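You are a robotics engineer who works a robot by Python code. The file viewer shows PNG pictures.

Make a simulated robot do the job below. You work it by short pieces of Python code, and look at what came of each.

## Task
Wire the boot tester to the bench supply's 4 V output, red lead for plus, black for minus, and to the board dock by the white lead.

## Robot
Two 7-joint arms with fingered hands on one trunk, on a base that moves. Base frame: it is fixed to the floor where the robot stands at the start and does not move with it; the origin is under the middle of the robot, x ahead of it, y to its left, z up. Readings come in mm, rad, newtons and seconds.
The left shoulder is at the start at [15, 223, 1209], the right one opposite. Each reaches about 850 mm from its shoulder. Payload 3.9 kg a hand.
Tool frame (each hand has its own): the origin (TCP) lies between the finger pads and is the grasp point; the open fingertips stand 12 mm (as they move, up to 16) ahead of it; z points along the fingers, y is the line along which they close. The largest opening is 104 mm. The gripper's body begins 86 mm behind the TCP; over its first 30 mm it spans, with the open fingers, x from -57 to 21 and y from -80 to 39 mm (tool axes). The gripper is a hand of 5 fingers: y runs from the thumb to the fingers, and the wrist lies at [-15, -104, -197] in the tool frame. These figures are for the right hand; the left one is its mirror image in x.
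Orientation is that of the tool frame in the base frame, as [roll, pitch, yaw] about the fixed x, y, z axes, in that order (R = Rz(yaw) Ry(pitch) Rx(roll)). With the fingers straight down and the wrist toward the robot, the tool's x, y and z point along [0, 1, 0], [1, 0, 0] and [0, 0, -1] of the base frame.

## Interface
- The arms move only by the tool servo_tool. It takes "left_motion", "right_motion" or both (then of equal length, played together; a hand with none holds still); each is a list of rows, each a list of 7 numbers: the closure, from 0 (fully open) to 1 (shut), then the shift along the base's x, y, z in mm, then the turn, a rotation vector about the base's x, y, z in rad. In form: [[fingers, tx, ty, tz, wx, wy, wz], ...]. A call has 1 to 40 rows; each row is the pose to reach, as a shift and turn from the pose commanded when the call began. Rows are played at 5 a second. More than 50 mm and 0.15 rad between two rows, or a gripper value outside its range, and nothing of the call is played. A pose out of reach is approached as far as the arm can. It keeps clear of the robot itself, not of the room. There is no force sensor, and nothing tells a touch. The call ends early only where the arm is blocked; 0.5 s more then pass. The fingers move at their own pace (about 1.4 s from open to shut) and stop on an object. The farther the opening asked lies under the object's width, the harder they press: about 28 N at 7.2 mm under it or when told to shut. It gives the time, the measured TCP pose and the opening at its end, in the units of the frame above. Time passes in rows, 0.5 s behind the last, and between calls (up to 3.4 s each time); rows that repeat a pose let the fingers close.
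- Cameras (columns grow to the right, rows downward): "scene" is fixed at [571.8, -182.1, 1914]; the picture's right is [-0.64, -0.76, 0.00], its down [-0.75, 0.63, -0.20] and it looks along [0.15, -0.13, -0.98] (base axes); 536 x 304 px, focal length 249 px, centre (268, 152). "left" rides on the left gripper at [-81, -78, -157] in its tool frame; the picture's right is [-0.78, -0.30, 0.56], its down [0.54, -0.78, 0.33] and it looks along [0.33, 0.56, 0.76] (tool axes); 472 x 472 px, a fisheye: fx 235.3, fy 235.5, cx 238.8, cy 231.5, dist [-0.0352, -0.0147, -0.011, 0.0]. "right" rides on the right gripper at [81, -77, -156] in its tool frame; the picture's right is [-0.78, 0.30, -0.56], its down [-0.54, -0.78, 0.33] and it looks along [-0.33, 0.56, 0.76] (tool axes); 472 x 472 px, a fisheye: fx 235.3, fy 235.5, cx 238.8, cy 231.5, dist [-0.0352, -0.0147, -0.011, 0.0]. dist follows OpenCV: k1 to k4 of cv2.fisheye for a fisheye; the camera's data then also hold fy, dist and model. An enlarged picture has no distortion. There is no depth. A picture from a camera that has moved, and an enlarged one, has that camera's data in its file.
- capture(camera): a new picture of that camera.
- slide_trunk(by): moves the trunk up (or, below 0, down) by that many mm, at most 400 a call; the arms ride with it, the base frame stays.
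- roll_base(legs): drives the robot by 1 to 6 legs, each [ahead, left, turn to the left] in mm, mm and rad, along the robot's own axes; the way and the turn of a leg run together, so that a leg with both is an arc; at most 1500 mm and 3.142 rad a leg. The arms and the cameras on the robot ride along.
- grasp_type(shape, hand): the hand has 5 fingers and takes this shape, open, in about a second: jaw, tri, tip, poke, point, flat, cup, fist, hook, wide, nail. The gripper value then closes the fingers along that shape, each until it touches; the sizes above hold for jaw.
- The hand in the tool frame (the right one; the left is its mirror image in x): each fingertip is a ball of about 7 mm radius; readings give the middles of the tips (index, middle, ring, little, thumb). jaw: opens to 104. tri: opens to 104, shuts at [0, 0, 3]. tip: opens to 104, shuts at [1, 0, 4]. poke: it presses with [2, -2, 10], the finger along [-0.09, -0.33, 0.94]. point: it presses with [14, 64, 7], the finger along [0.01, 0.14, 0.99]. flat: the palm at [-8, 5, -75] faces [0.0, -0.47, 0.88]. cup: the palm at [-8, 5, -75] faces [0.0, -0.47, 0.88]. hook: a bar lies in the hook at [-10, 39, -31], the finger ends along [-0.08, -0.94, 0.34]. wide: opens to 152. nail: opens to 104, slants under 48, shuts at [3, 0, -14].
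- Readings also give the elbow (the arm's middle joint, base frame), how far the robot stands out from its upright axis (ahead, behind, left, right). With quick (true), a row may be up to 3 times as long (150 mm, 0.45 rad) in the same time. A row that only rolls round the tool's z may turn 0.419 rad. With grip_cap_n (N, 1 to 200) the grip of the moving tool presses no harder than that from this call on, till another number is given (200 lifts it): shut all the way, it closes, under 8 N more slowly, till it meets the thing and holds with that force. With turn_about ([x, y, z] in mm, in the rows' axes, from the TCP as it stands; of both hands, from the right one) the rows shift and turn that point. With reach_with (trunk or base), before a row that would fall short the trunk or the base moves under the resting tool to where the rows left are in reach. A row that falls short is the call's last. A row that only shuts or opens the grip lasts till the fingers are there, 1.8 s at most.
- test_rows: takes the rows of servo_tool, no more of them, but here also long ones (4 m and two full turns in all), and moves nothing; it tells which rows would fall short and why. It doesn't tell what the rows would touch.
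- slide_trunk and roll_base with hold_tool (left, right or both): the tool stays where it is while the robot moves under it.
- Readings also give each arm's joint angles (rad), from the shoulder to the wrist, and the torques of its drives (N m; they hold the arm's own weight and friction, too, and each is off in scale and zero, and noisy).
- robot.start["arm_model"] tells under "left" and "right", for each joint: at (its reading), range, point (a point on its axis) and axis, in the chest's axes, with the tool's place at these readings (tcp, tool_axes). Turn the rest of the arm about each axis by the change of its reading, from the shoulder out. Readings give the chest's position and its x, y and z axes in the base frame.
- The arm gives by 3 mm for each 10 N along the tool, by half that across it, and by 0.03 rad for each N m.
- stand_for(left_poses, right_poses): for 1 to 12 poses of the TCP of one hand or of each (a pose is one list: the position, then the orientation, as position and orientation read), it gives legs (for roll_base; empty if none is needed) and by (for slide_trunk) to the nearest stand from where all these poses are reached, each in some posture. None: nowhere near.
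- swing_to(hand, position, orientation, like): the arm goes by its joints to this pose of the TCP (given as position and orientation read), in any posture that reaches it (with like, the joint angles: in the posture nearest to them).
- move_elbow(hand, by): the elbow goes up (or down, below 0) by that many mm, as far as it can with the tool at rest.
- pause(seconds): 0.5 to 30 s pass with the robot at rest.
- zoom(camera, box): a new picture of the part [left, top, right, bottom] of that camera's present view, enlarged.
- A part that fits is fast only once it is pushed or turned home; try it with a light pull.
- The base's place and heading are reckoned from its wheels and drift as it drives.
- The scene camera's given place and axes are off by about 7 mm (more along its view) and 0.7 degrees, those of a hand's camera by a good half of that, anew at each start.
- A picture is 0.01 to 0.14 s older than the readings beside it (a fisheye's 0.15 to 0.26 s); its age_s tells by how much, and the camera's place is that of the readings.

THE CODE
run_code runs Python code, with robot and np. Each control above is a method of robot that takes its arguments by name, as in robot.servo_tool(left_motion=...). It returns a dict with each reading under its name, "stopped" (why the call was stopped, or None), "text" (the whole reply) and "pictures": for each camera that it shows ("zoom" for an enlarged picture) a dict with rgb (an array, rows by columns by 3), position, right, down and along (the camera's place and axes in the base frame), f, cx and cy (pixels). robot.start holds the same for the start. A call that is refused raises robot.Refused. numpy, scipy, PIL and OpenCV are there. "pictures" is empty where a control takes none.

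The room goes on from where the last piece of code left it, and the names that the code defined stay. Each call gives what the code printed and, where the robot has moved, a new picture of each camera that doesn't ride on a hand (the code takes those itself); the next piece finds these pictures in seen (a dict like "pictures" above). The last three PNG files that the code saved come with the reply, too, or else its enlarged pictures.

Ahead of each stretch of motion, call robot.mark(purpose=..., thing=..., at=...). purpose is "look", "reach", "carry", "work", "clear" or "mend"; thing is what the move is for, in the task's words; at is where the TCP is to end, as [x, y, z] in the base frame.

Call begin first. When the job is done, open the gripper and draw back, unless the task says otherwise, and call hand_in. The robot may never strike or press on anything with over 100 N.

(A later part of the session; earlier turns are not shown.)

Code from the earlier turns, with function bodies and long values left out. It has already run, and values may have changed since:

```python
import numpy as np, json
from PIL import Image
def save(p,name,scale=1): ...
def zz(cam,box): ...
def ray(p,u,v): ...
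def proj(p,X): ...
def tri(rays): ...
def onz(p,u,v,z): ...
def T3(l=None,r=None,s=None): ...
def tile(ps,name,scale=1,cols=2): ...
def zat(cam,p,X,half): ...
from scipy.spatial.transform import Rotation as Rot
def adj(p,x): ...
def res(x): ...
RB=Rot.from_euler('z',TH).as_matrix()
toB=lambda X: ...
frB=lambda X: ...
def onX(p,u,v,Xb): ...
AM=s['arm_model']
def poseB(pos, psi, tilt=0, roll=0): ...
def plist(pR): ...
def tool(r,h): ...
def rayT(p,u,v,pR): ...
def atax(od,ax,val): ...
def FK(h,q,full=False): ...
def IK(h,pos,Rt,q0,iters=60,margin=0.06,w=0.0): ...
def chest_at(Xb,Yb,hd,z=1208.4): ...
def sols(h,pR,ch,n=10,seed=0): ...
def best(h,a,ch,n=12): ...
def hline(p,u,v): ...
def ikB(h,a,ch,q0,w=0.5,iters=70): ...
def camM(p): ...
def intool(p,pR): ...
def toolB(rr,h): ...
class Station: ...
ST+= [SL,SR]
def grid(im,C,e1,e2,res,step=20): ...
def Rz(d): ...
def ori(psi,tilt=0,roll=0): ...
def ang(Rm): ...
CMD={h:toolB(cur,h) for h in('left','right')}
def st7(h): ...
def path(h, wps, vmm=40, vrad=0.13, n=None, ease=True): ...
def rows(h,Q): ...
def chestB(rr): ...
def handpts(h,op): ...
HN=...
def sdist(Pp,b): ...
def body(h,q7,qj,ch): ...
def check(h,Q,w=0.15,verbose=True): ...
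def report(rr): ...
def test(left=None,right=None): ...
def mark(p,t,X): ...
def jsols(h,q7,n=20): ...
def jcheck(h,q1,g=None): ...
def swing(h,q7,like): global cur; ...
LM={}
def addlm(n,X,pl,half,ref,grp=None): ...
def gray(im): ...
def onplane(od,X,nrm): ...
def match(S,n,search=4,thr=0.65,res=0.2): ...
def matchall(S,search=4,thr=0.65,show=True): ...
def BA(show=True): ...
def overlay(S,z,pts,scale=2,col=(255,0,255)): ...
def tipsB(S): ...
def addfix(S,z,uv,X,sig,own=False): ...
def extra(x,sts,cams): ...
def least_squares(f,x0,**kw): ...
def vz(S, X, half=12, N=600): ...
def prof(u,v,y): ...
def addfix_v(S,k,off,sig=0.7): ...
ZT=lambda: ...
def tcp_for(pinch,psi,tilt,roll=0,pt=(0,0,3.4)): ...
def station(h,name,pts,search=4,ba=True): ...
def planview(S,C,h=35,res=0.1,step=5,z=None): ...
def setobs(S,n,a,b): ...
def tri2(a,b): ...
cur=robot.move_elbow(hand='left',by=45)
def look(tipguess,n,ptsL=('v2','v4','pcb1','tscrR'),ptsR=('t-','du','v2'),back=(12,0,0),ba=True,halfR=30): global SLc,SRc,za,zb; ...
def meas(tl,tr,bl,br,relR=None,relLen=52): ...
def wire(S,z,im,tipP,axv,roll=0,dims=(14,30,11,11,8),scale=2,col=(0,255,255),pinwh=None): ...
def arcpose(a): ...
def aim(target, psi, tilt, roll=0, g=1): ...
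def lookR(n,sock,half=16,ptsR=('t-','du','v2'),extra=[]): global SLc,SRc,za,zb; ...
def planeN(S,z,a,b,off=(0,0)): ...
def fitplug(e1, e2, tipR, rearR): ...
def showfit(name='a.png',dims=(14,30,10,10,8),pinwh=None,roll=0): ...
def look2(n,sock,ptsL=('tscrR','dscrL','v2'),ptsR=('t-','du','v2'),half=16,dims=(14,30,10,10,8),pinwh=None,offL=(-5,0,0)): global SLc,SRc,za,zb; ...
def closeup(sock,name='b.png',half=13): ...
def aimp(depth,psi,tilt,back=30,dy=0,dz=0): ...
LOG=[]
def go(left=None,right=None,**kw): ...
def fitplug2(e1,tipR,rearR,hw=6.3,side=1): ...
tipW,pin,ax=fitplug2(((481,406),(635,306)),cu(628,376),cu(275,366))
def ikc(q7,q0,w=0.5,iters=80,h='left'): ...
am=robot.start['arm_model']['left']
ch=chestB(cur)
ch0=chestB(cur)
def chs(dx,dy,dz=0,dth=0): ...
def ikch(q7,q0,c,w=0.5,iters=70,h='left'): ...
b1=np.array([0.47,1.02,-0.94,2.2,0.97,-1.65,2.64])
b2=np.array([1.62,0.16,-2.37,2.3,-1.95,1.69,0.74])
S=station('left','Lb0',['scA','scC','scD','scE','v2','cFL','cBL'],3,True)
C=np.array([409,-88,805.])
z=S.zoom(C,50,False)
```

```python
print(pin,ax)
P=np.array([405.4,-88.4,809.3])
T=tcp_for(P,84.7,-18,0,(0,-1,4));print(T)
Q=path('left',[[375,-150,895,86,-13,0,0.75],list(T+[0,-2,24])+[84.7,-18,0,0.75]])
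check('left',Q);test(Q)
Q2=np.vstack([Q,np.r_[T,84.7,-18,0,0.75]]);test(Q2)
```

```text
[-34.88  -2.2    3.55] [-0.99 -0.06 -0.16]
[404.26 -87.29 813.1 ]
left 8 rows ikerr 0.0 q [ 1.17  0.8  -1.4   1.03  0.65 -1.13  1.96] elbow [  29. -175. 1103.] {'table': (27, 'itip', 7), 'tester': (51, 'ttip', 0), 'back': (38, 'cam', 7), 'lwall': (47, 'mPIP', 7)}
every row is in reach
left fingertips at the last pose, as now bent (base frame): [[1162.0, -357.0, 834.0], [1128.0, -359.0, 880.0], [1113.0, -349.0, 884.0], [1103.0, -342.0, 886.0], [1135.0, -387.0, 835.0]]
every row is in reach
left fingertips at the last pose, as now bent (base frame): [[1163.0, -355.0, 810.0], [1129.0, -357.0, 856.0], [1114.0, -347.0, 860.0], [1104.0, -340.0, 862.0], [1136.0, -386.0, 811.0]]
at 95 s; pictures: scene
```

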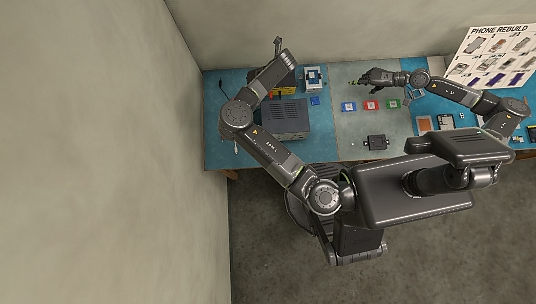

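```python
mark('reach','black lead, free plug',T)
go(left=np.vstack([Q,Q[-1]]),grip_cap_n=9)
S=station('left','Lb1',['scA','scC','scD','scE'],3,True)
C=np.array([409,-88,805.3]);z=S.zoom(C,50,False)
tile([planview(S,C,45,0.1,5,z),overlay(S,z,[])],'a.png',1)
```

```text
left at [403.75 -90.49 838.8 ] ang [ 84.57 -18.33   0.14] err [-0.51 -1.2   1.7 ] open 26.0 q [ 1.45  0.78 -1.97  1.03  0.93 -0.97  2.13] elb [  47. -181. 1161.]
right at [ 288.79 -721.8   893.1 ] ang [ 72.07   0.   -24.9 ] err [ 0.79  0.2  -1.9 ] open 103.9 q [ 0.87  1.06 -1.23  1.89 -1.27  0.44  2.31] elb [   55. -1122.  1088.]
t 97.9 stopped None chest [-179.51 -648.62 1201.8 ] tipsL [[0.7, 20.5, 4.2], [-0.5, -21.0, 3.0]]
tau [20.52, 2.3, 4.52, -2.86, -0.58, -0.29, -0.08]
Lb1 matched ['scA', 'scC', 'scD']
cost 234.3
left [-0.07  1.38 -8.34  5.18 -0.26 -1.16]
right [ -0.93   1.24 -12.19  -4.54  -3.4    2.22]
scene [-5.38  0.37 -1.34  4.79  2.5  19.65]
Lb0 [ 0.32  1.32 -0.46 -1.55  0.7   0.76] {} 4
Lb1 [-0.32 -0.29  0.83  0.57 -0.66 -0.13] {} 3
{'t+': [329.2, -326.0, 841.9], 't-': [328.5, -367.9, 841.9], 'tu': [327.5, -414.6, 842.0], 'du': [325.6, -527.6, 842.0], '4+': [104.2, -402.2, 833.7], '4-': [103.7, -444.6, 833.7], 'v1': [232.4, -302.9, 925.0], 'v2': [231.0, -442.8, 925.2], 'scA': [406.3, -217.2, 800.9], 'chip': [368.8, -596.3, 800.5], 'tscrL': [379.7, -289.9, 806.6]}
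at 98 s; pictures: scene, a.png
```

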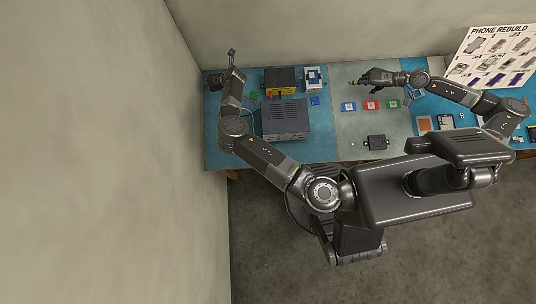

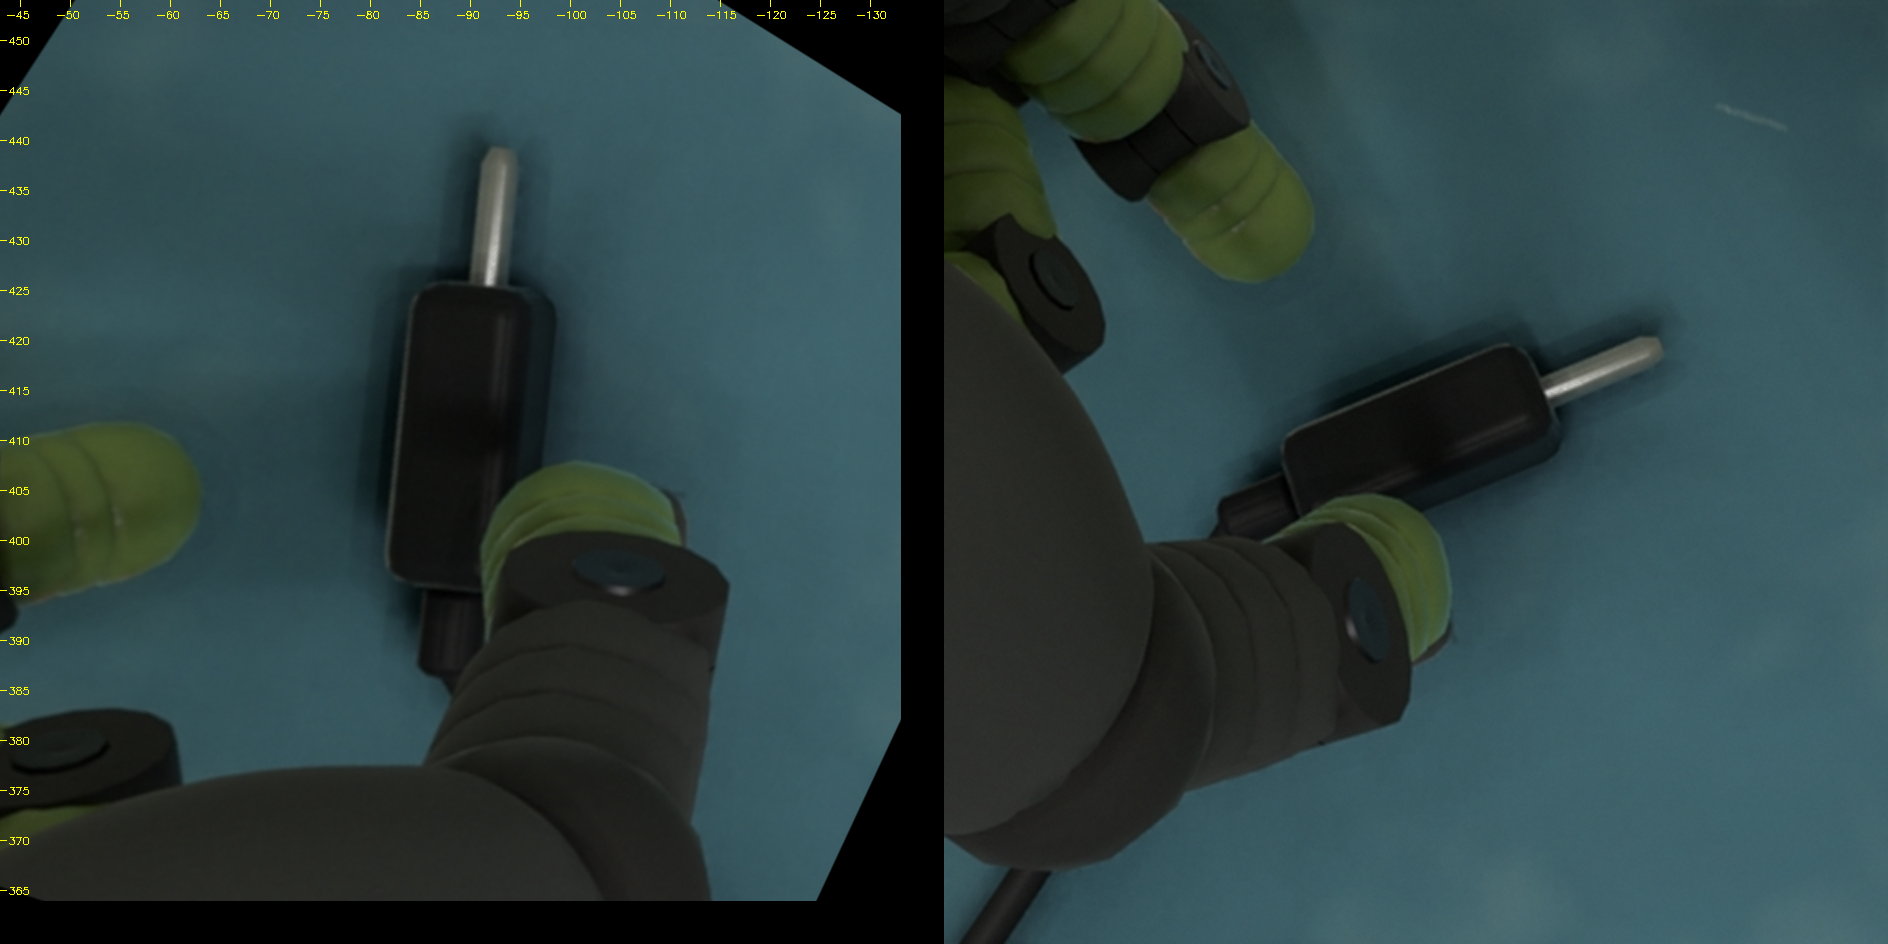

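```python
for rr in LOG[-22:]:
    p,Rm=toolB(rr,'left');print(rr['t'],p,ang(Rm),rr['left_opening'],(p+Rm@[0,-1,4]).round(1))
```

```text
61.7 [ 310.26 -366.1   848.4 ] [92.45  3.9  -0.26] 1.0 [ 310.  -367.1  844.4]
62.7 [ 313.21 -366.9   846.3 ] [92.45  3.15 -0.32] 0.9 [ 313.  -367.9  842.3]
63.4 [ 313.55 -367.03  846.4 ] [92.47  2.06 -0.09] 0.9 [ 313.5 -368.   842.4]
64.3 [ 311.56 -367.87  846.6 ] [92.35  1.43 -0.21] 1.0 [ 311.5 -368.9  842.6]
67.8 [ 298.49 -333.41  946.4 ] [84.89  4.93 -0.21] 28.4 [ 298.1 -334.4  942.4]
72.7 [ 202.77 -162.6   886.  ] [-71.55  12.03  -0.2 ] 28.6 [ 203.2 -161.4  882.1]
77.4 [ 189.2  -184.15  812.6 ] [-57.68  11.69  -0.15] 6.6 [ 189.4 -182.9  808.7]
83.5 [ 292.43 -321.98  893.9 ] [89.18 18.51 -0.25] 5.9 [ 291.1 -322.9  890.1]
85.3 [ 293.69 -322.17  852.4 ] [91.12 18.22 -0.09] 6.1 [ 292.5 -323.2  848.6]
86.8 [ 294.86 -324.78  854.7 ] [91.54 15.53 -0.03] 6.1 [ 293.8 -325.8  850.8]
87.7 [ 300.69 -323.59  852.2 ] [91.6  11.57 -0.31] 6.1 [ 299.9 -324.6  848.3]
88.5 [ 302.79 -324.41  849.2 ] [91.6   9.28 -0.03] 4.9 [ 302.2 -325.4  845.3]
90.1 [ 312.71 -324.56  849.6 ] [91.85  5.39  0.09] 4.0 [ 312.4 -325.6  845.6]
90.9 [ 314.1  -325.27  848.1 ] [91.79  4.7   0.09] 3.9 [ 313.8 -326.3  844.1]
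91.9 [ 311.78 -324.99  848.3 ] [91.62  4.13  0.09] 4.0 [ 311.5 -326.   844.3]
95.2 [ 325.11 -267.36  934.7 ] [88.   -1.78  0.15] 26.0 [ 325.2 -268.4  930.7]
97.9 [403.75 -90.49 838.8 ] [ 84.57 -18.33   0.14] 26.0 [404.9 -91.6 835. ]
at 98 s; pictures: none, as the robot has not moved
```

```python
Tc=np.array([404.8,-87.6,811.2]);a=[84.7,-18,0]
Q=np.array([list(Tc+[0,-0.8,14])+a+[0.75],list(Tc+[0,0,4])+a+[0.75],list(Tc)+a+[0.77],list(Tc)+a+[1],list(Tc)+a+[1]])
go(left=Q,grip_cap_n=9)
S=Station('left',cur,'x');z=S.zoom(C,45,False)
tile([planview(S,C,45,0.1,5,z),overlay(S,z,[])],'a.png',1)
```

```text
left at [404.04 -87.17 812.4 ] ang [ 84.69 -18.33   0.14] err [-0.76  0.43  1.2 ] open 7.7 q [ 1.39  0.75 -1.96  0.95  0.92 -0.92  2.14] elb [  51. -184. 1142.]
right at [ 288.79 -721.8   893.2 ] ang [ 72.07   0.   -24.9 ] err [ 0.79  0.2  -1.8 ] open 103.9 q [ 0.87  1.06 -1.23  1.89 -1.27  0.44  2.31] elb [   55. -1122.  1088.]
t 100.6 stopped None chest [-179.47 -648.84 1201.8 ] tipsL [[-0.7, 11.3, 4.0], [-0.5, -11.9, 3.1]]
tau [21.05, 3.67, 4.21, -2.7, -0.58, -0.43, -0.13]
at 101 s; pictures: scene, a.png
```

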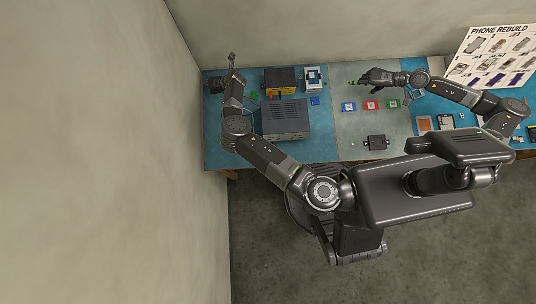

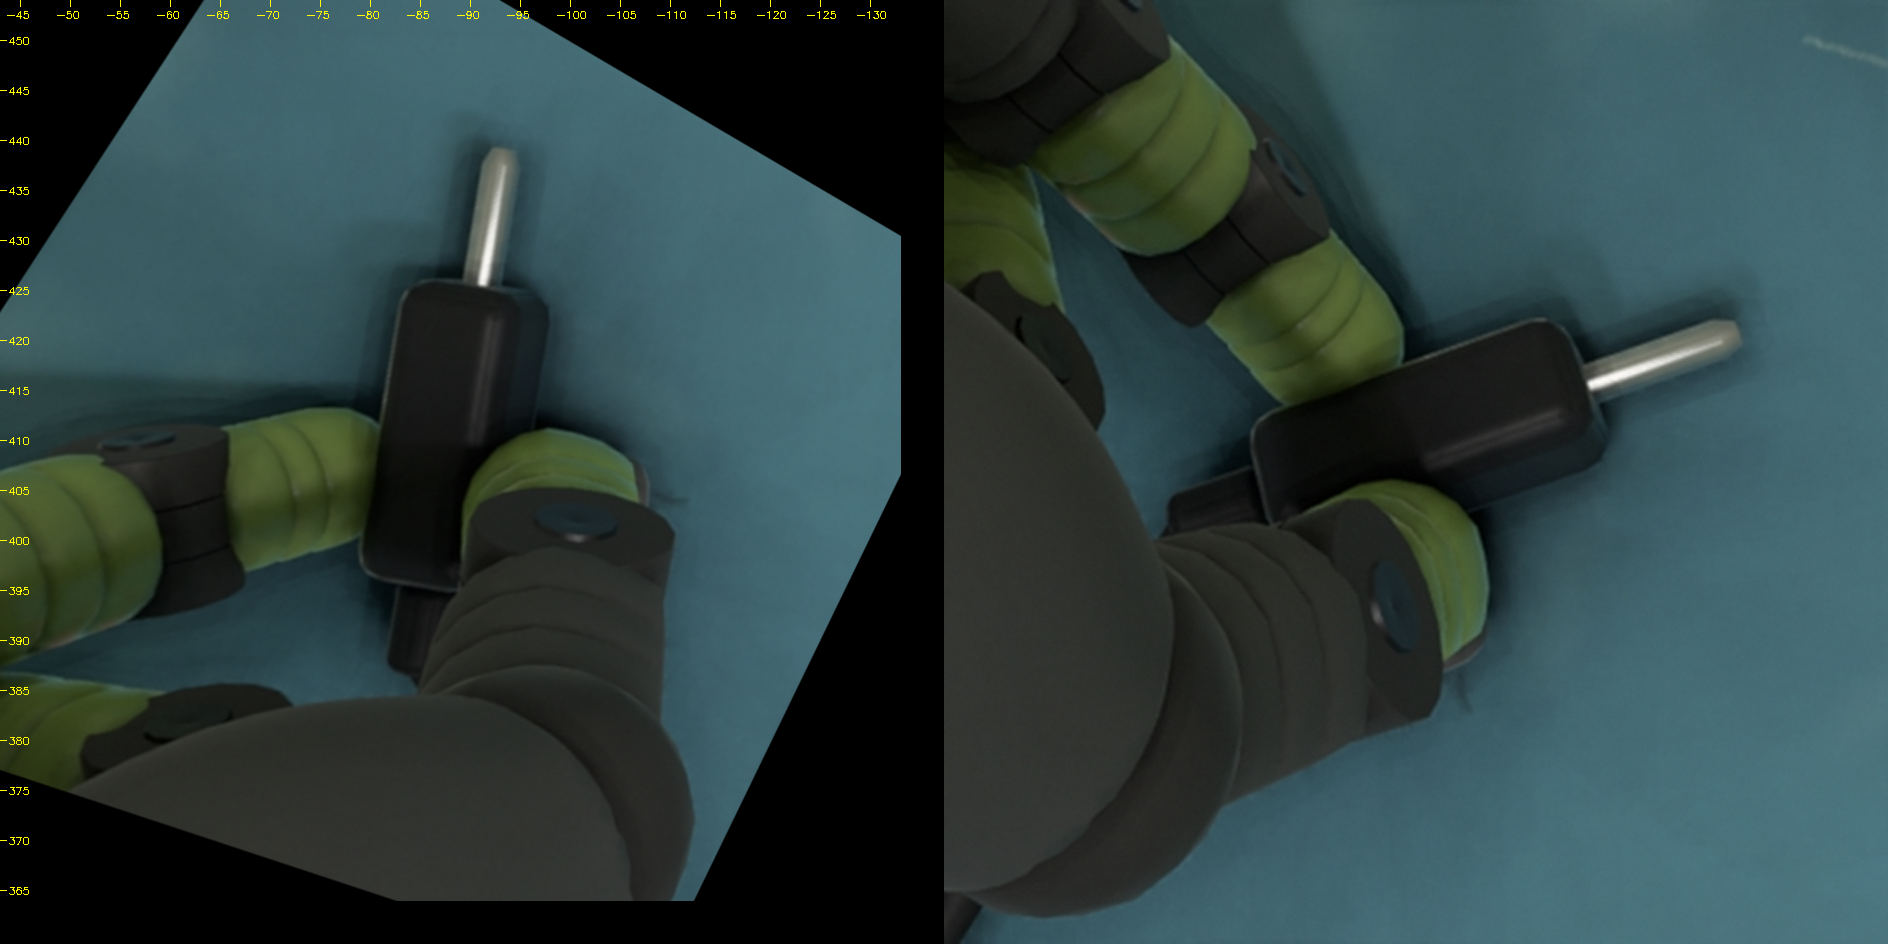

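```python
p,Rm=toolB(cur,'left');tipW=np.array([439.3,-93.3,805.3]);pin=(tipW-p)@Rm;ax=np.array([np.cos(np.radians(-8)),np.sin(np.radians(-8)),0])@Rm;print(pin,ax)
print('start in B',toB([0,0,0]))
Q=path('left',[[402,-90,835,84,-18,0,1],[385,-150,960,65,-18,0,1],[385,-330,1075,35,-18,0,1],[405,-500,1040,30,-18,0,1]],vmm=38)
check('left',Q);test(Q)
```

```text
[-31.63  -2.82  17.97] [-0.95 -0.05  0.31]
start in B [-741.56 -470.37    0.  ]
left 17 rows ikerr 0.0 q [ 1.55  0.53 -1.44  1.68  0.89 -1.4   1.68] elbow [ 105. -240. 1190.] {'table': (18, 'itip', 0), 'back': (40, 'cam', 0), 'lwall': (46, 'mPIP', 0)}
every row is in reach
left fingertips at the last pose, as now bent (base frame): [[916.0, -706.0, 1038.0], [905.0, -677.0, 1089.0], [903.0, -659.0, 1092.0], [903.0, -647.0, 1093.0], [893.0, -702.0, 1038.0]]
at 101 s; pictures: scene
```

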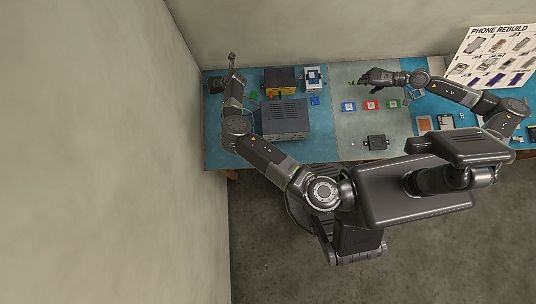

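```python
mark('carry','black lead to the supply 4 V minus',[66,-445,846])
go(left=Q)
l=robot.capture(camera='left')['pictures']['left'];r=robot.capture(camera='right')['pictures']['right']
zr=zz('right',[110,20,290,200])
tile([l['rgb'],zr['rgb']],'b.png',2)
z=zz('scene',[195,60,345,170]);tile([z],'a.png',2,1)
```

```text
left at [ 403.78 -498.17 1037.8 ] ang [ 30.1  -18.22  -0.09] err [-1.22  1.83 -2.2 ] open 8.6 q [ 1.88  0.52 -1.86  1.71  1.09 -1.16  1.85] elb [  96. -241. 1270.]
right at [ 289.12 -722.43  893.5 ] ang [ 72.07   0.   -24.9 ] err [ 1.12 -0.43 -1.5 ] open 103.9 q [ 0.89  1.07 -1.23  1.91 -1.28  0.45  2.34] elb [   57. -1122.  1086.]
t 105.1 stopped None chest [-178.2  -649.89 1194.2 ] tipsL [[-0.7, 11.3, 4.0], [-1.5, -10.6, 2.5]]
tau [21.33, 1.36, 6.79, -2.54, -0.77, 0.05, -0.12]
at 105 s; pictures: scene, b.png, a.png
```

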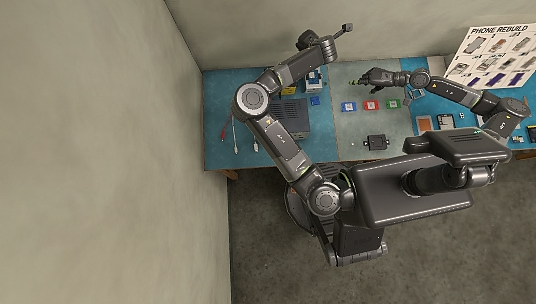

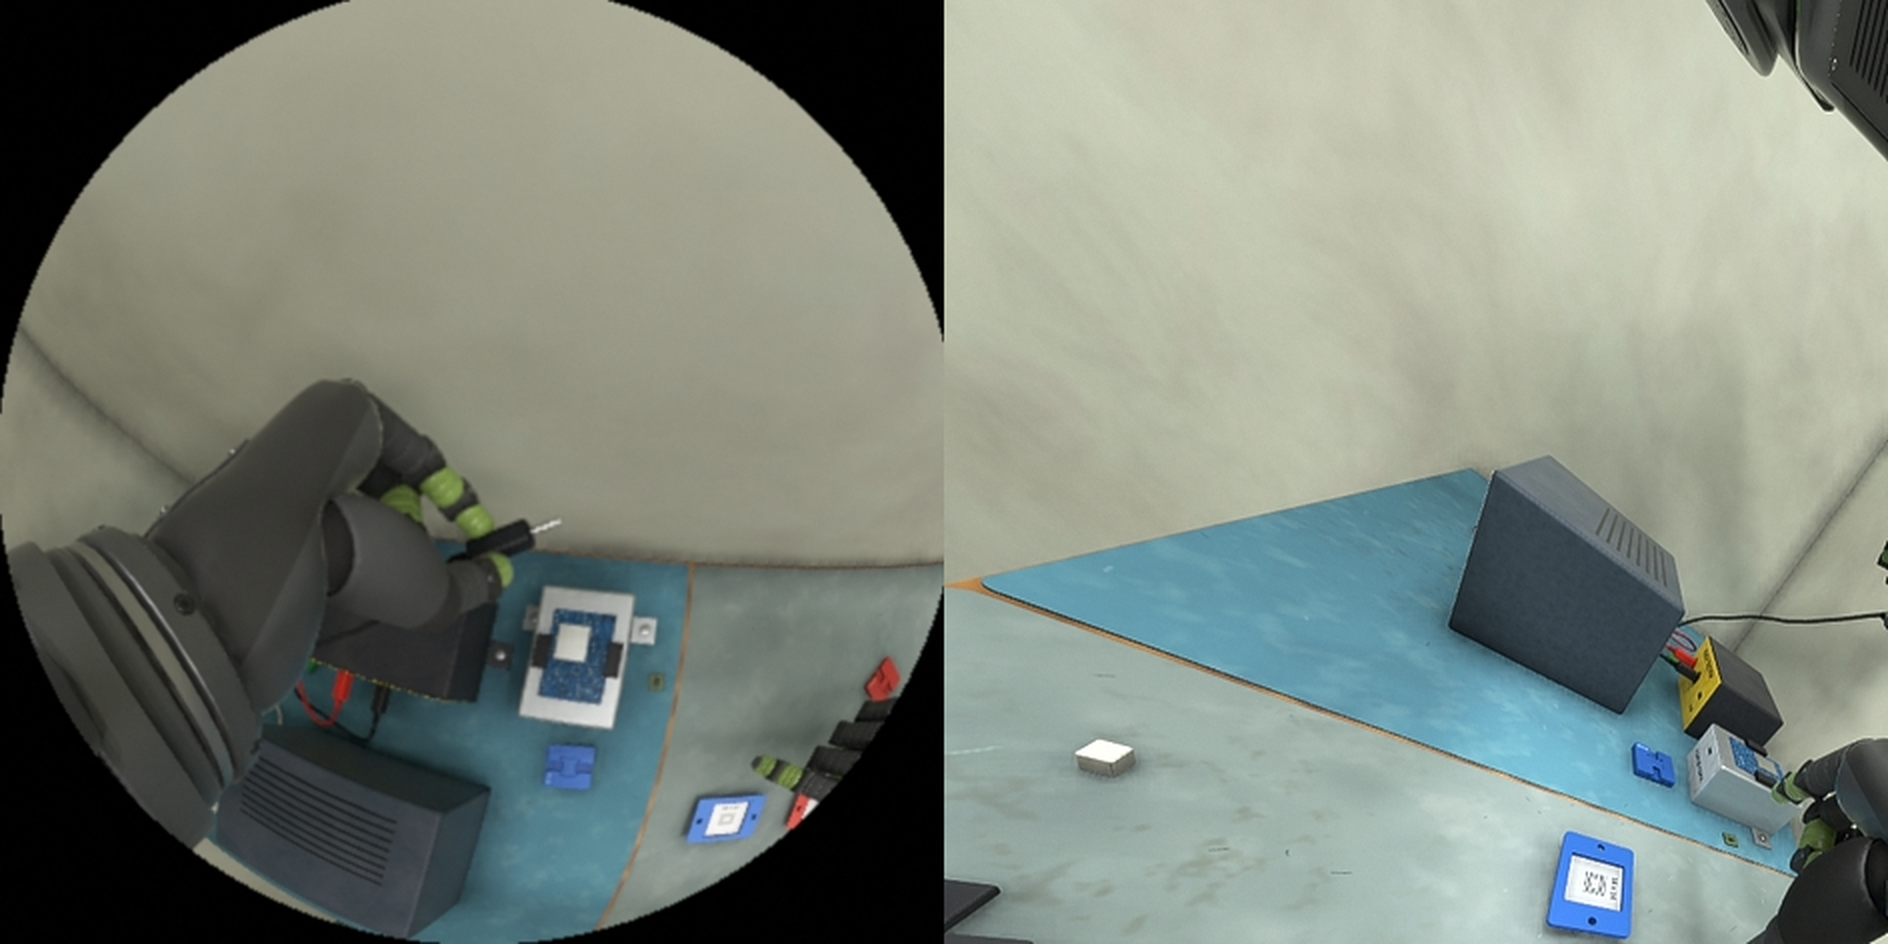

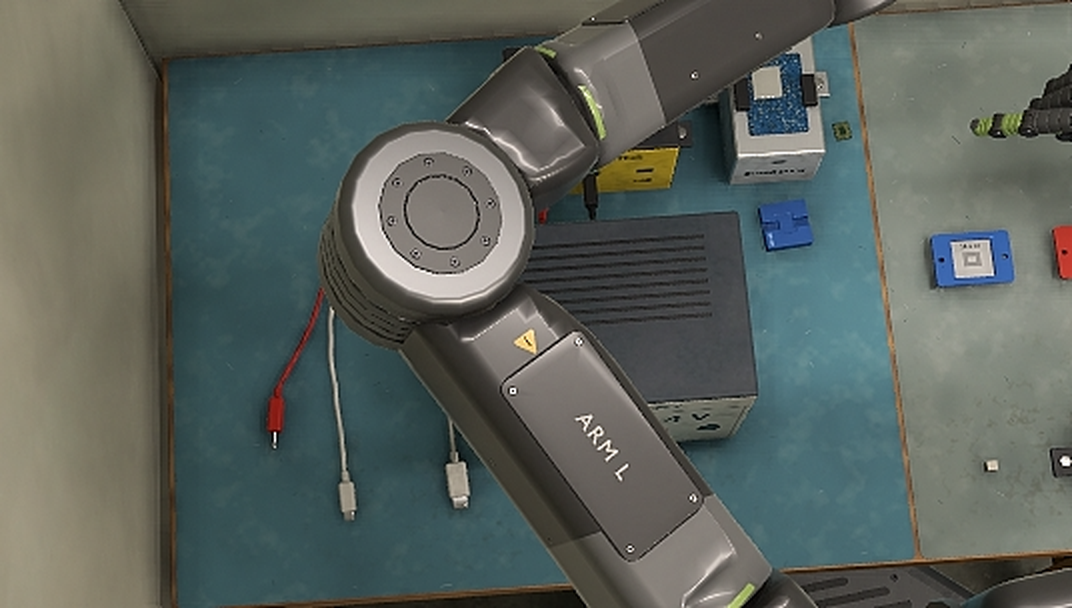

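```python
za_=zz('left',[100,280,260,440]);zb_=zz('right',[190,60,330,200])
g=lambda z:np.clip(255*(np.asarray(z['rgb'])/255.)**0.65,0,255).astype(np.uint8)
tile([g(za_),g(zb_)],'b.png',2)
```

```text
at 105 s; pictures: b.png
```

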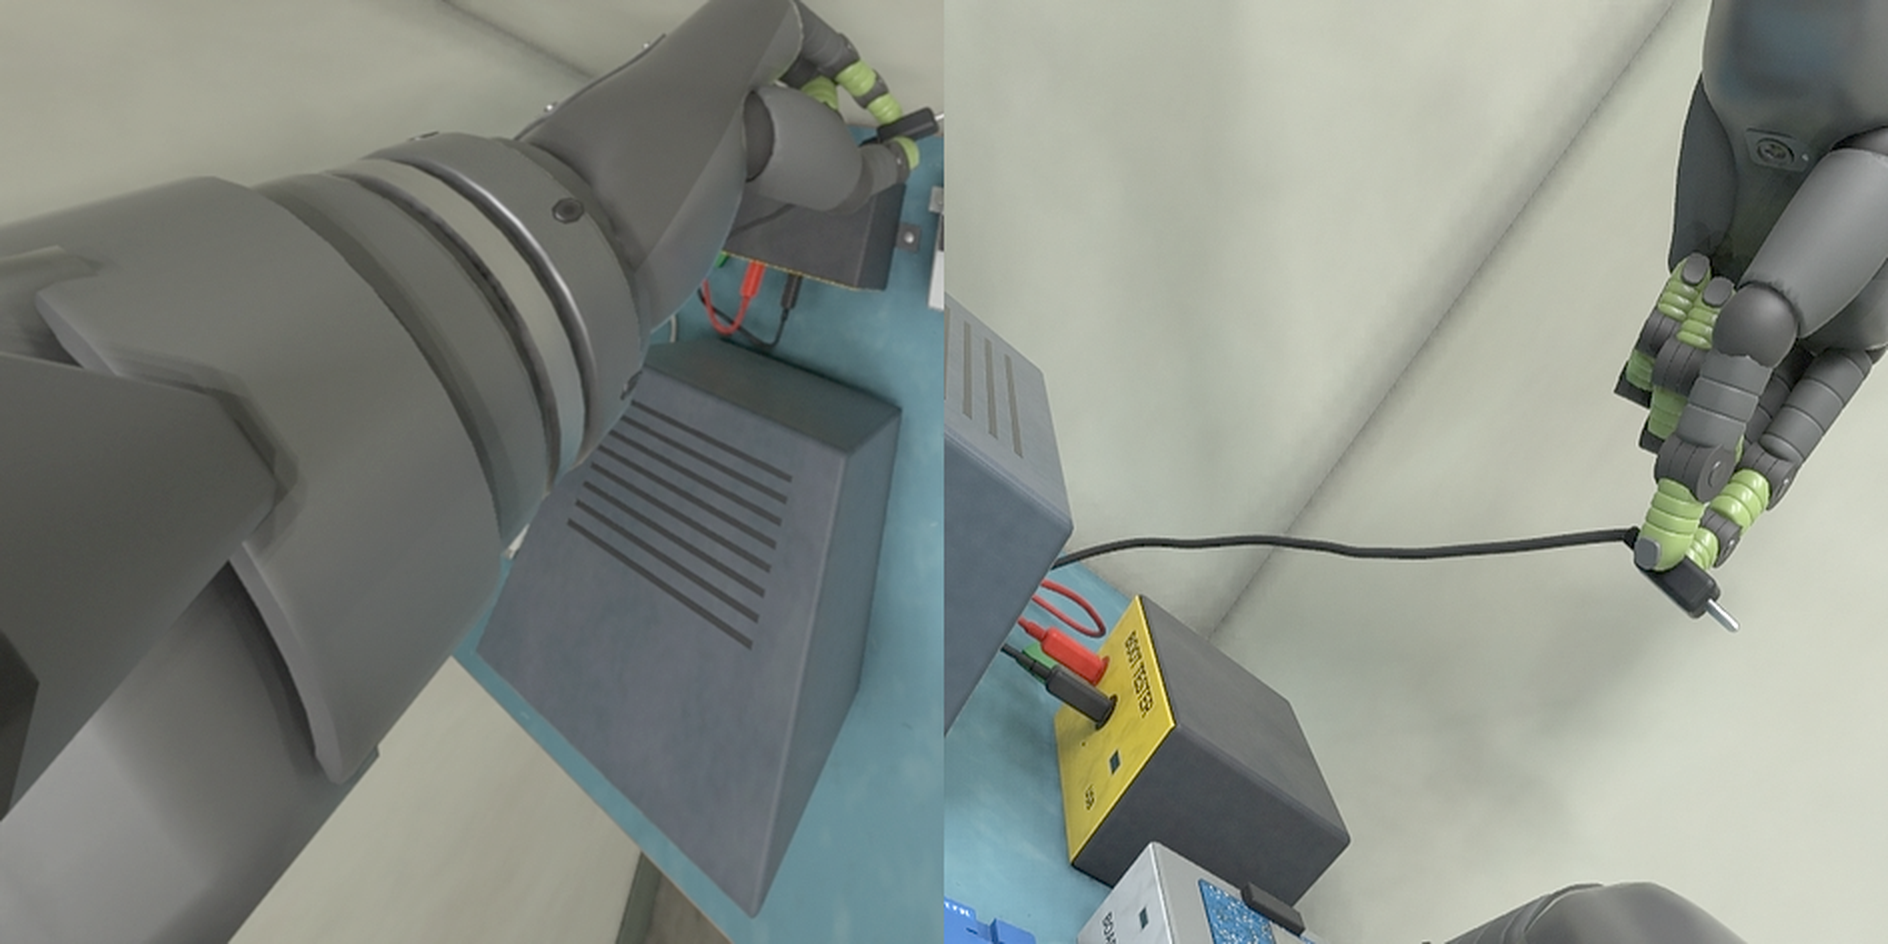

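```python
SL=Station('left',cur,'x');SR=Station('right',cur,'x')
za_=SL.zoom(np.array([275,-320,835.]),36,False);zb_=SR.zoom(np.array([295,-310,860.]),36,False)
tile([g(za_),g(zb_)],'b.png',2)
```

```text
at 105 s; pictures: b.png
```

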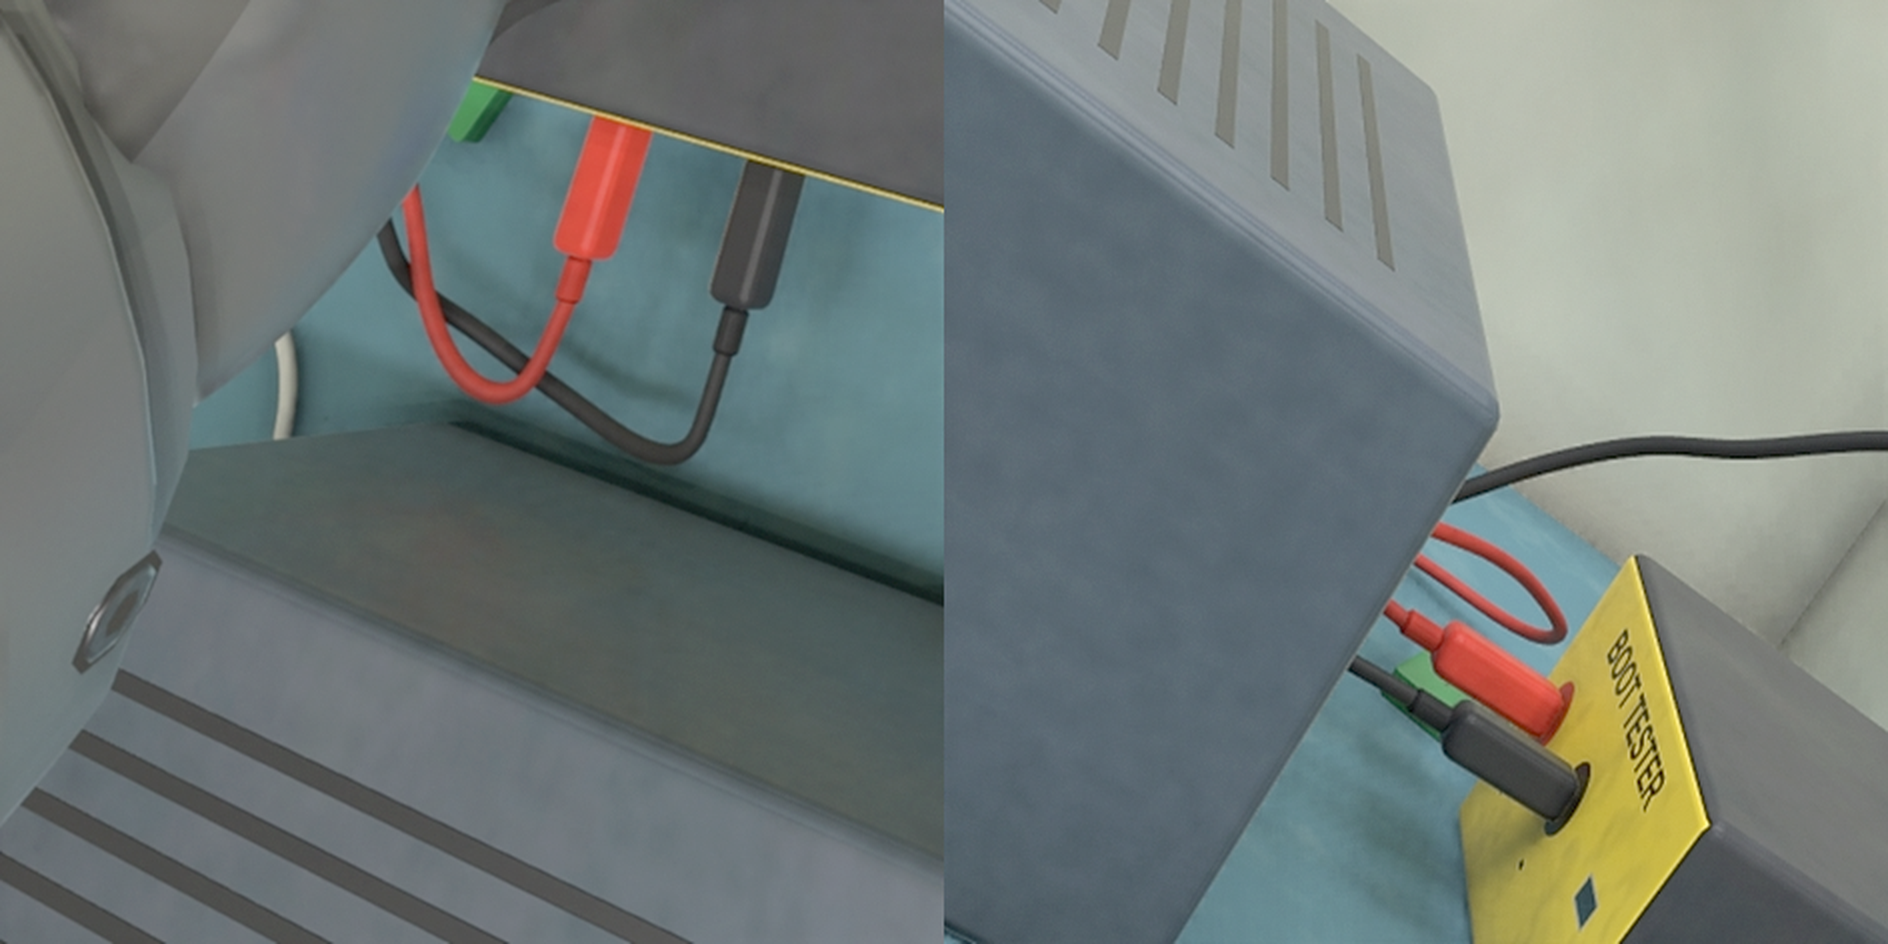

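```python
Q=path('left',[[390,-420,1095,30,-22,0,1],[375,-345,1125,30,-25,0,1]],vmm=35)
check('left',Q);test(Q)
c=chs(-193.6,-64);print(ikch([181,-409,1125,30,-25,0],np.array(cur['left_joint angles']),c))
for roll in(15,25,35):
    print(roll,*ikch([55,-445,846,90,-18,roll],b1,c))
```

```text
left 8 rows ikerr 0.0 q [ 1.72  0.98 -1.4   1.77  1.2  -1.23  1.39] elbow [  -1. -140. 1221.] {'back': (46, 'iPIP', 0)}
every row is in reach
left fingertips at the last pose, as now bent (base frame): [[983.0, -564.0, 1123.0], [974.0, -529.0, 1173.0], [973.0, -510.0, 1172.0], [973.0, -498.0, 1172.0], [961.0, -561.0, 1124.0]]
(array([ 1.63,  0.97, -1.31,  1.78,  1.15, -1.27,  1.39]), np.float64(0.0), array([-191., -203., 1212.]))
15 [ 0.59  0.63 -0.84  2.01  0.37 -1.96  2.4 ] 0.0 [-224. -286.  977.]
25 [ 0.58  0.73 -0.8   2.02  0.58 -1.8   2.45] 0.0 [-238. -262.  992.]
35 [ 0.52  0.78 -0.69  2.    0.73 -1.65  2.41] 0.0 [-259. -249.  995.]
at 105 s; pictures: scene
```

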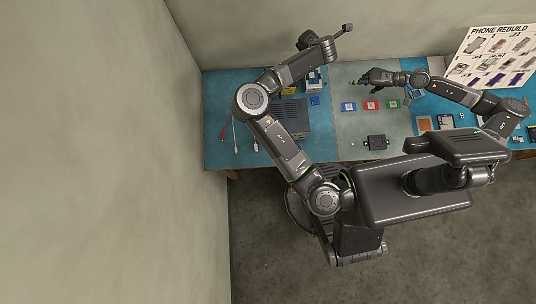

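```python
go(left=Q)
def rollb(legs,**kw):
    global cur,ch
    c0=chestB(cur);b0=np.array(cur['robot x, y, heading']);old={h:toolB(cur,h) for h in('left','right')}
    cur=robot.roll_base(legs=legs,**kw)
    b1_=np.array(cur['robot x, y, heading']);Rr=Rot.from_euler('z',b1_[2]-b0[2]).as_matrix()
    for h in('left','right'):
        if kw.get('hold_tool') in(h,'both'):continue
        p,Rm=toolB(cur,h)
        CMD[h]=(p+Rr@(CMD[h][0]-old[h][0]),Rr@CMD[h][1])
    ch=chestB(cur);print('base',toB(np.r_[b1_[:2],0]),b1_[2]-b0[2]);report(cur)
rollb([[-200,-40,0]])
l=robot.capture(camera='left')['pictures']['left'];r=robot.capture(camera='right')['pictures']['right']
tile([g(l),r['rgb']],'b.png',2)
z=zz('scene',[195,60,345,170]);tile([z],'a.png',2,1)
```

```text
left at [ 373.54 -346.45 1125.6 ] ang [ 30.08 -24.98  -0.13] err [-1.46 -1.45  0.6 ] open 8.6 q [ 2.01  0.97 -1.79  1.78  1.3  -1.07  1.46] elb [ -13. -143. 1272.]
right at [ 288.56 -722.34  893.2 ] ang [ 72.07   0.   -24.9 ] err [ 0.56 -0.34 -1.8 ] open 103.9 q [ 0.89  1.06 -1.23  1.91 -1.28  0.45  2.34] elb [   57. -1122.  1086.]
t 107.9 stopped None chest [-178.57 -649.05 1194.9 ] tipsL [[-0.7, 11.3, 4.0], [-1.5, -10.6, 2.5]]
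tau [17.44, -1.03, 7.27, -2.16, -0.62, 0.19, -0.08]
base [-353.77 -707.77    0.  ] -0.0050000000000000044
left at [ 180.54 -408.34 1127.3 ] ang [ 30.2  -25.04  -0.03] err [-1.47 -1.45  0.6 ] open 8.3 q [ 2.01  0.98 -1.79  1.78  1.3  -1.07  1.46] elb [-210. -207. 1273.]
right at [  93.73 -786.45  894.8 ] ang [ 72.07   0.   -24.9 ] err [ 0.56 -0.34 -1.8 ] open 103.9 q [ 0.89  1.07 -1.23  1.91 -1.28  0.45  2.34] elb [ -139. -1189.  1085.]
t 110.2 stopped None chest [-372.05 -711.79 1195.  ] tipsL [[-1.4, 9.8, 4.1], [-0.7, -11.3, 3.8]]
at 110 s; pictures: scene, b.png, a.png
```

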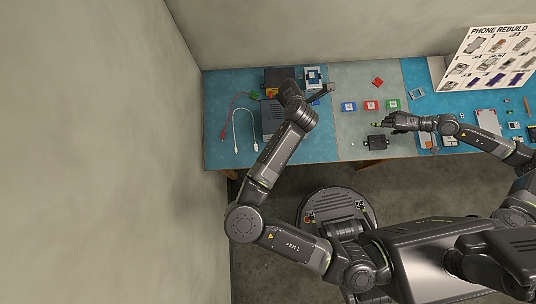

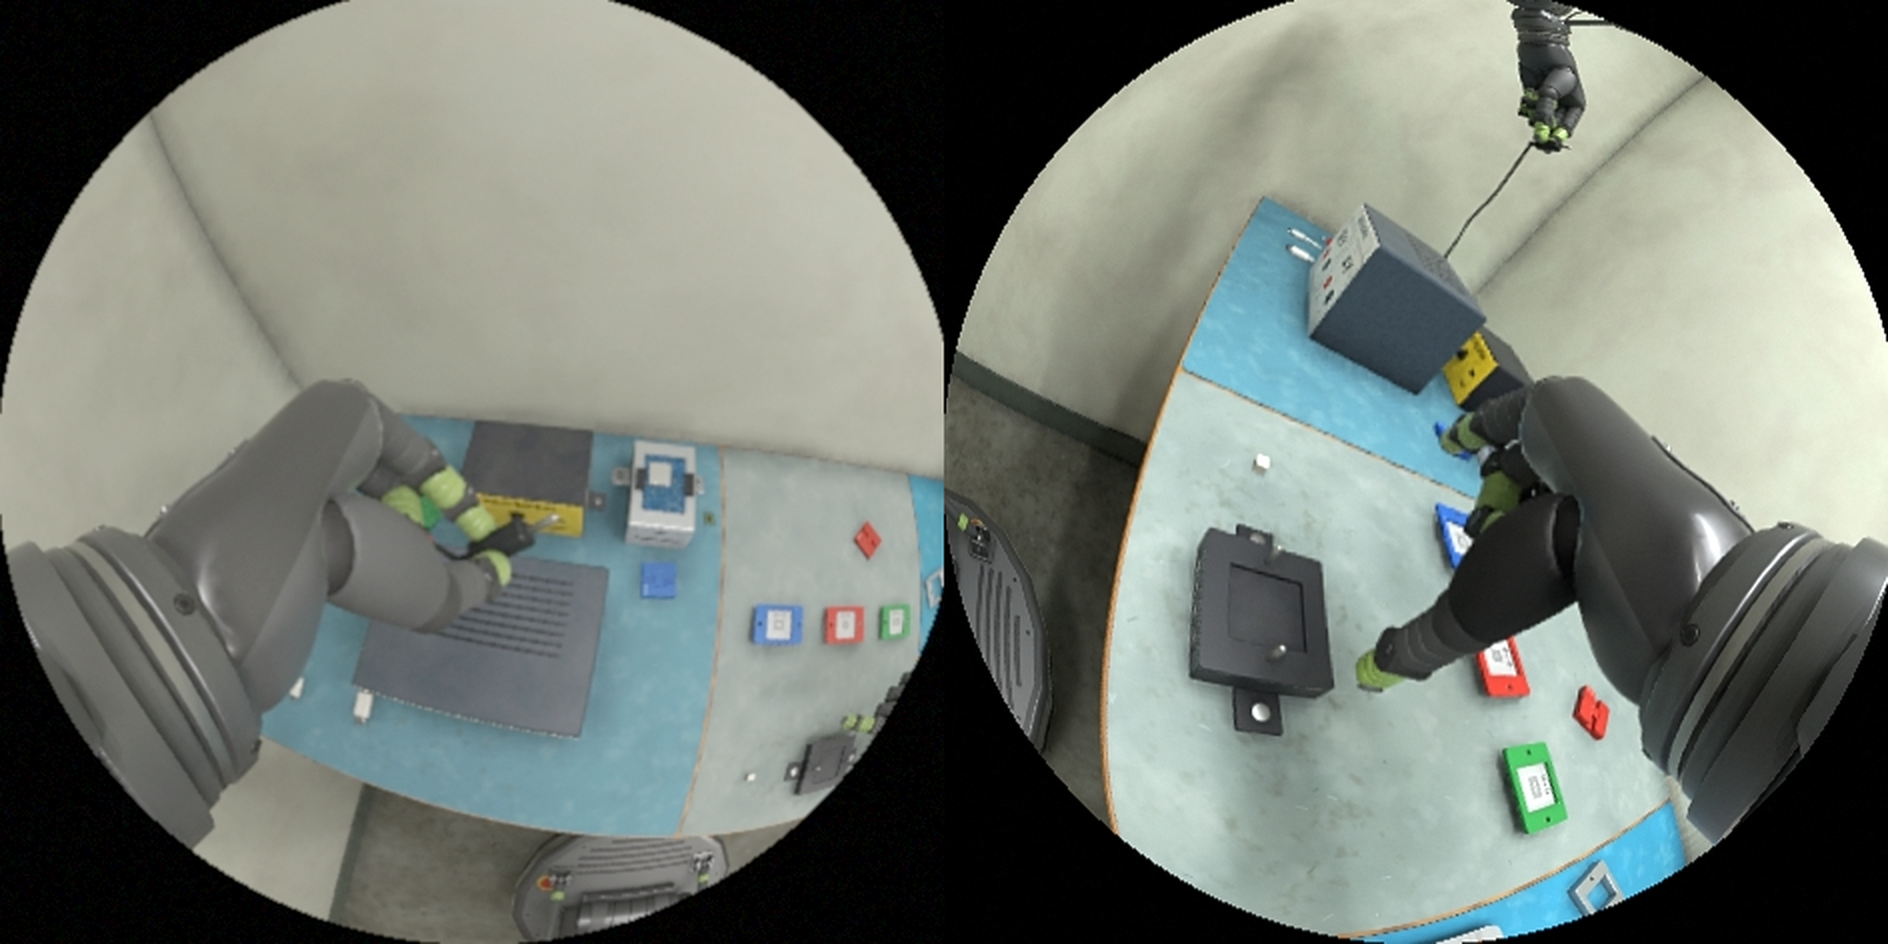

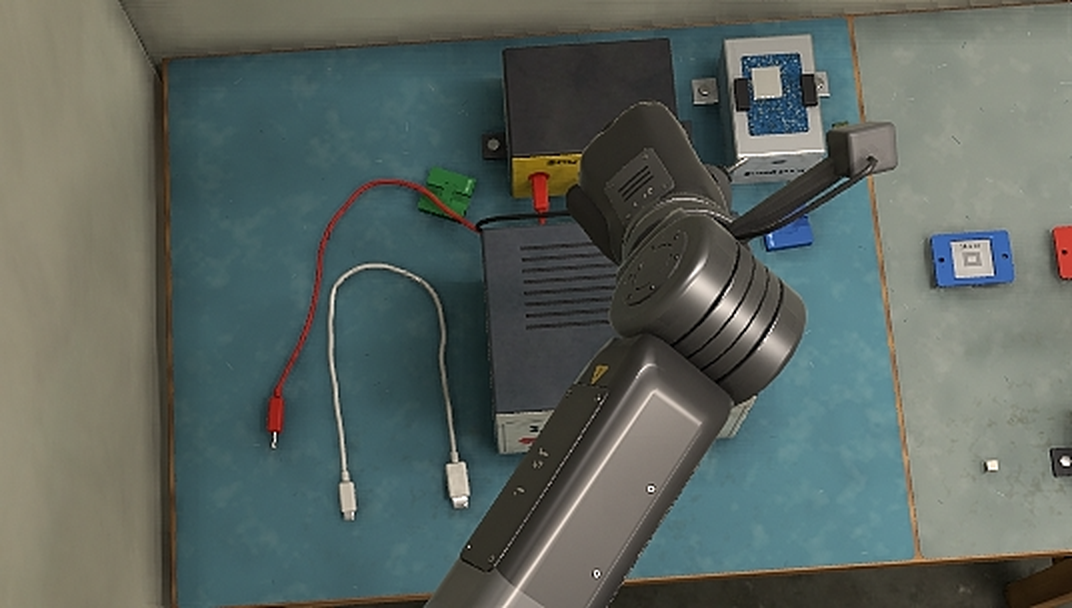

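```python
SL=station('left','Lb2',['v2','v4','pcb1','blue','chip','du','dscrR','tscrR','cFR'],12,False)
SR=station('right','Rb2',['4+','4-','4V','12V','tu','v2'],12,False)
for S in(SL,SR):
    print(S.name,[match(S,n,12) for n in LM if match(S,n,12)])
zb_=SR.zoom(np.array([235,-340,990.]),60,False);zs=zz('scene',[240,80,295,111])
tile([g(zb_),zs['rgb']],'b.png',2)
```

```text
Lb2 matched ['v2', 'v4', 'dscrL', 'chip', 'blue', 'pcb1', 'pcb2', 't-', 'tR', 'du', 'dB', 'dK', 'tscrR', 'cBR']
Rb2 matched ['v1', 'v2', 'v3', 'v4', 't-', 'tu', 'tR', '12+', '12-', '4+', '4-', '4V', '12V', 'cBL']
Lb2 [('v2', 0.4, 0.2, 0.98), ('v4', 0.5, -9.1, 0.83), ('dscrL', 0.9, 1.4, 0.88), ('chip', 0.6, 1.1, 0.84), ('blue', 0.5, 0.7, 0.78), ('pcb1', 0.5, 1.0, 0.92), ('pcb2', 0.5, 0.9, 0.92), ('t-', 0.5, 1.6, 0.75), ('tu', 'x', 0.54), ('tR', 0.3, 1.7, 0.9), ('du', 1.1, 2.0, 0.99), ('dB', 0.7, 1.8, 0.89), ('dK', 1.1, 2.0, 0.86), ('tscrR', 1.0, 1.1, 0.84), ('dscrR', 'x', 0.41), ('cFR', 'x', 0.33), ('cBR', -0.9, -2.1, 0.77)]
Rb2 [('v1', 3.9, -0.6, 0.82), ('v2', 4.3, 0.1, 0.92), ('v3', 2.9, -0.9, 0.91), ('v4', 3.0, -0.7, 0.92), ('tscrL', 'x', 0.34), ('dscrL', 'x', 0.33), ('scA', 'x', 0.15), ('scC', 'x', 0.31), ('scD', 'x', 0.21), ('scE', 'x', 0.16), ('green', 'x', 0.3), ('blue', 'x', 0.21), ('pcb1', 'x', 0.2), ('pcb2', 'x', 0.17), ('t+', 'x', 0.28), ('t-', 3.5, 0.0, 0.72), ('tu', 3.2, 0.1, 0.96), ('tB', 'x', 0.4), ('tR', 3.3, 0.2, 0.87), ('du', 'x', 0.64), ('dB', 'x', 0.36), ('12+', -2.4, -7.3, 0.86), ('12-', -3.2, -7.3, 0.89), ('4+', -4.2, -6.7, 0.86), ('4-', -4.8, -6.7, 0.89), ('4V', -4.2, -7.5, 0.84), ('12V', -2.3, -6.8, 0.83), ('tscrR', 'x', 0.33), ('cFL', 'x', 0.6), ('cFR', 'x', 0.43), ('cBL', 5.5, 1.9, 0.87), ('cBR', 'x', 0.31)]
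at 110 s; pictures: none, as the robot has not moved
```

```python
tile([g(zb_)],'b.png',2,1);tile([zs['rgb']],'a.png',2,1)
```

```text
at 110 s; pictures: b.png, a.png
```

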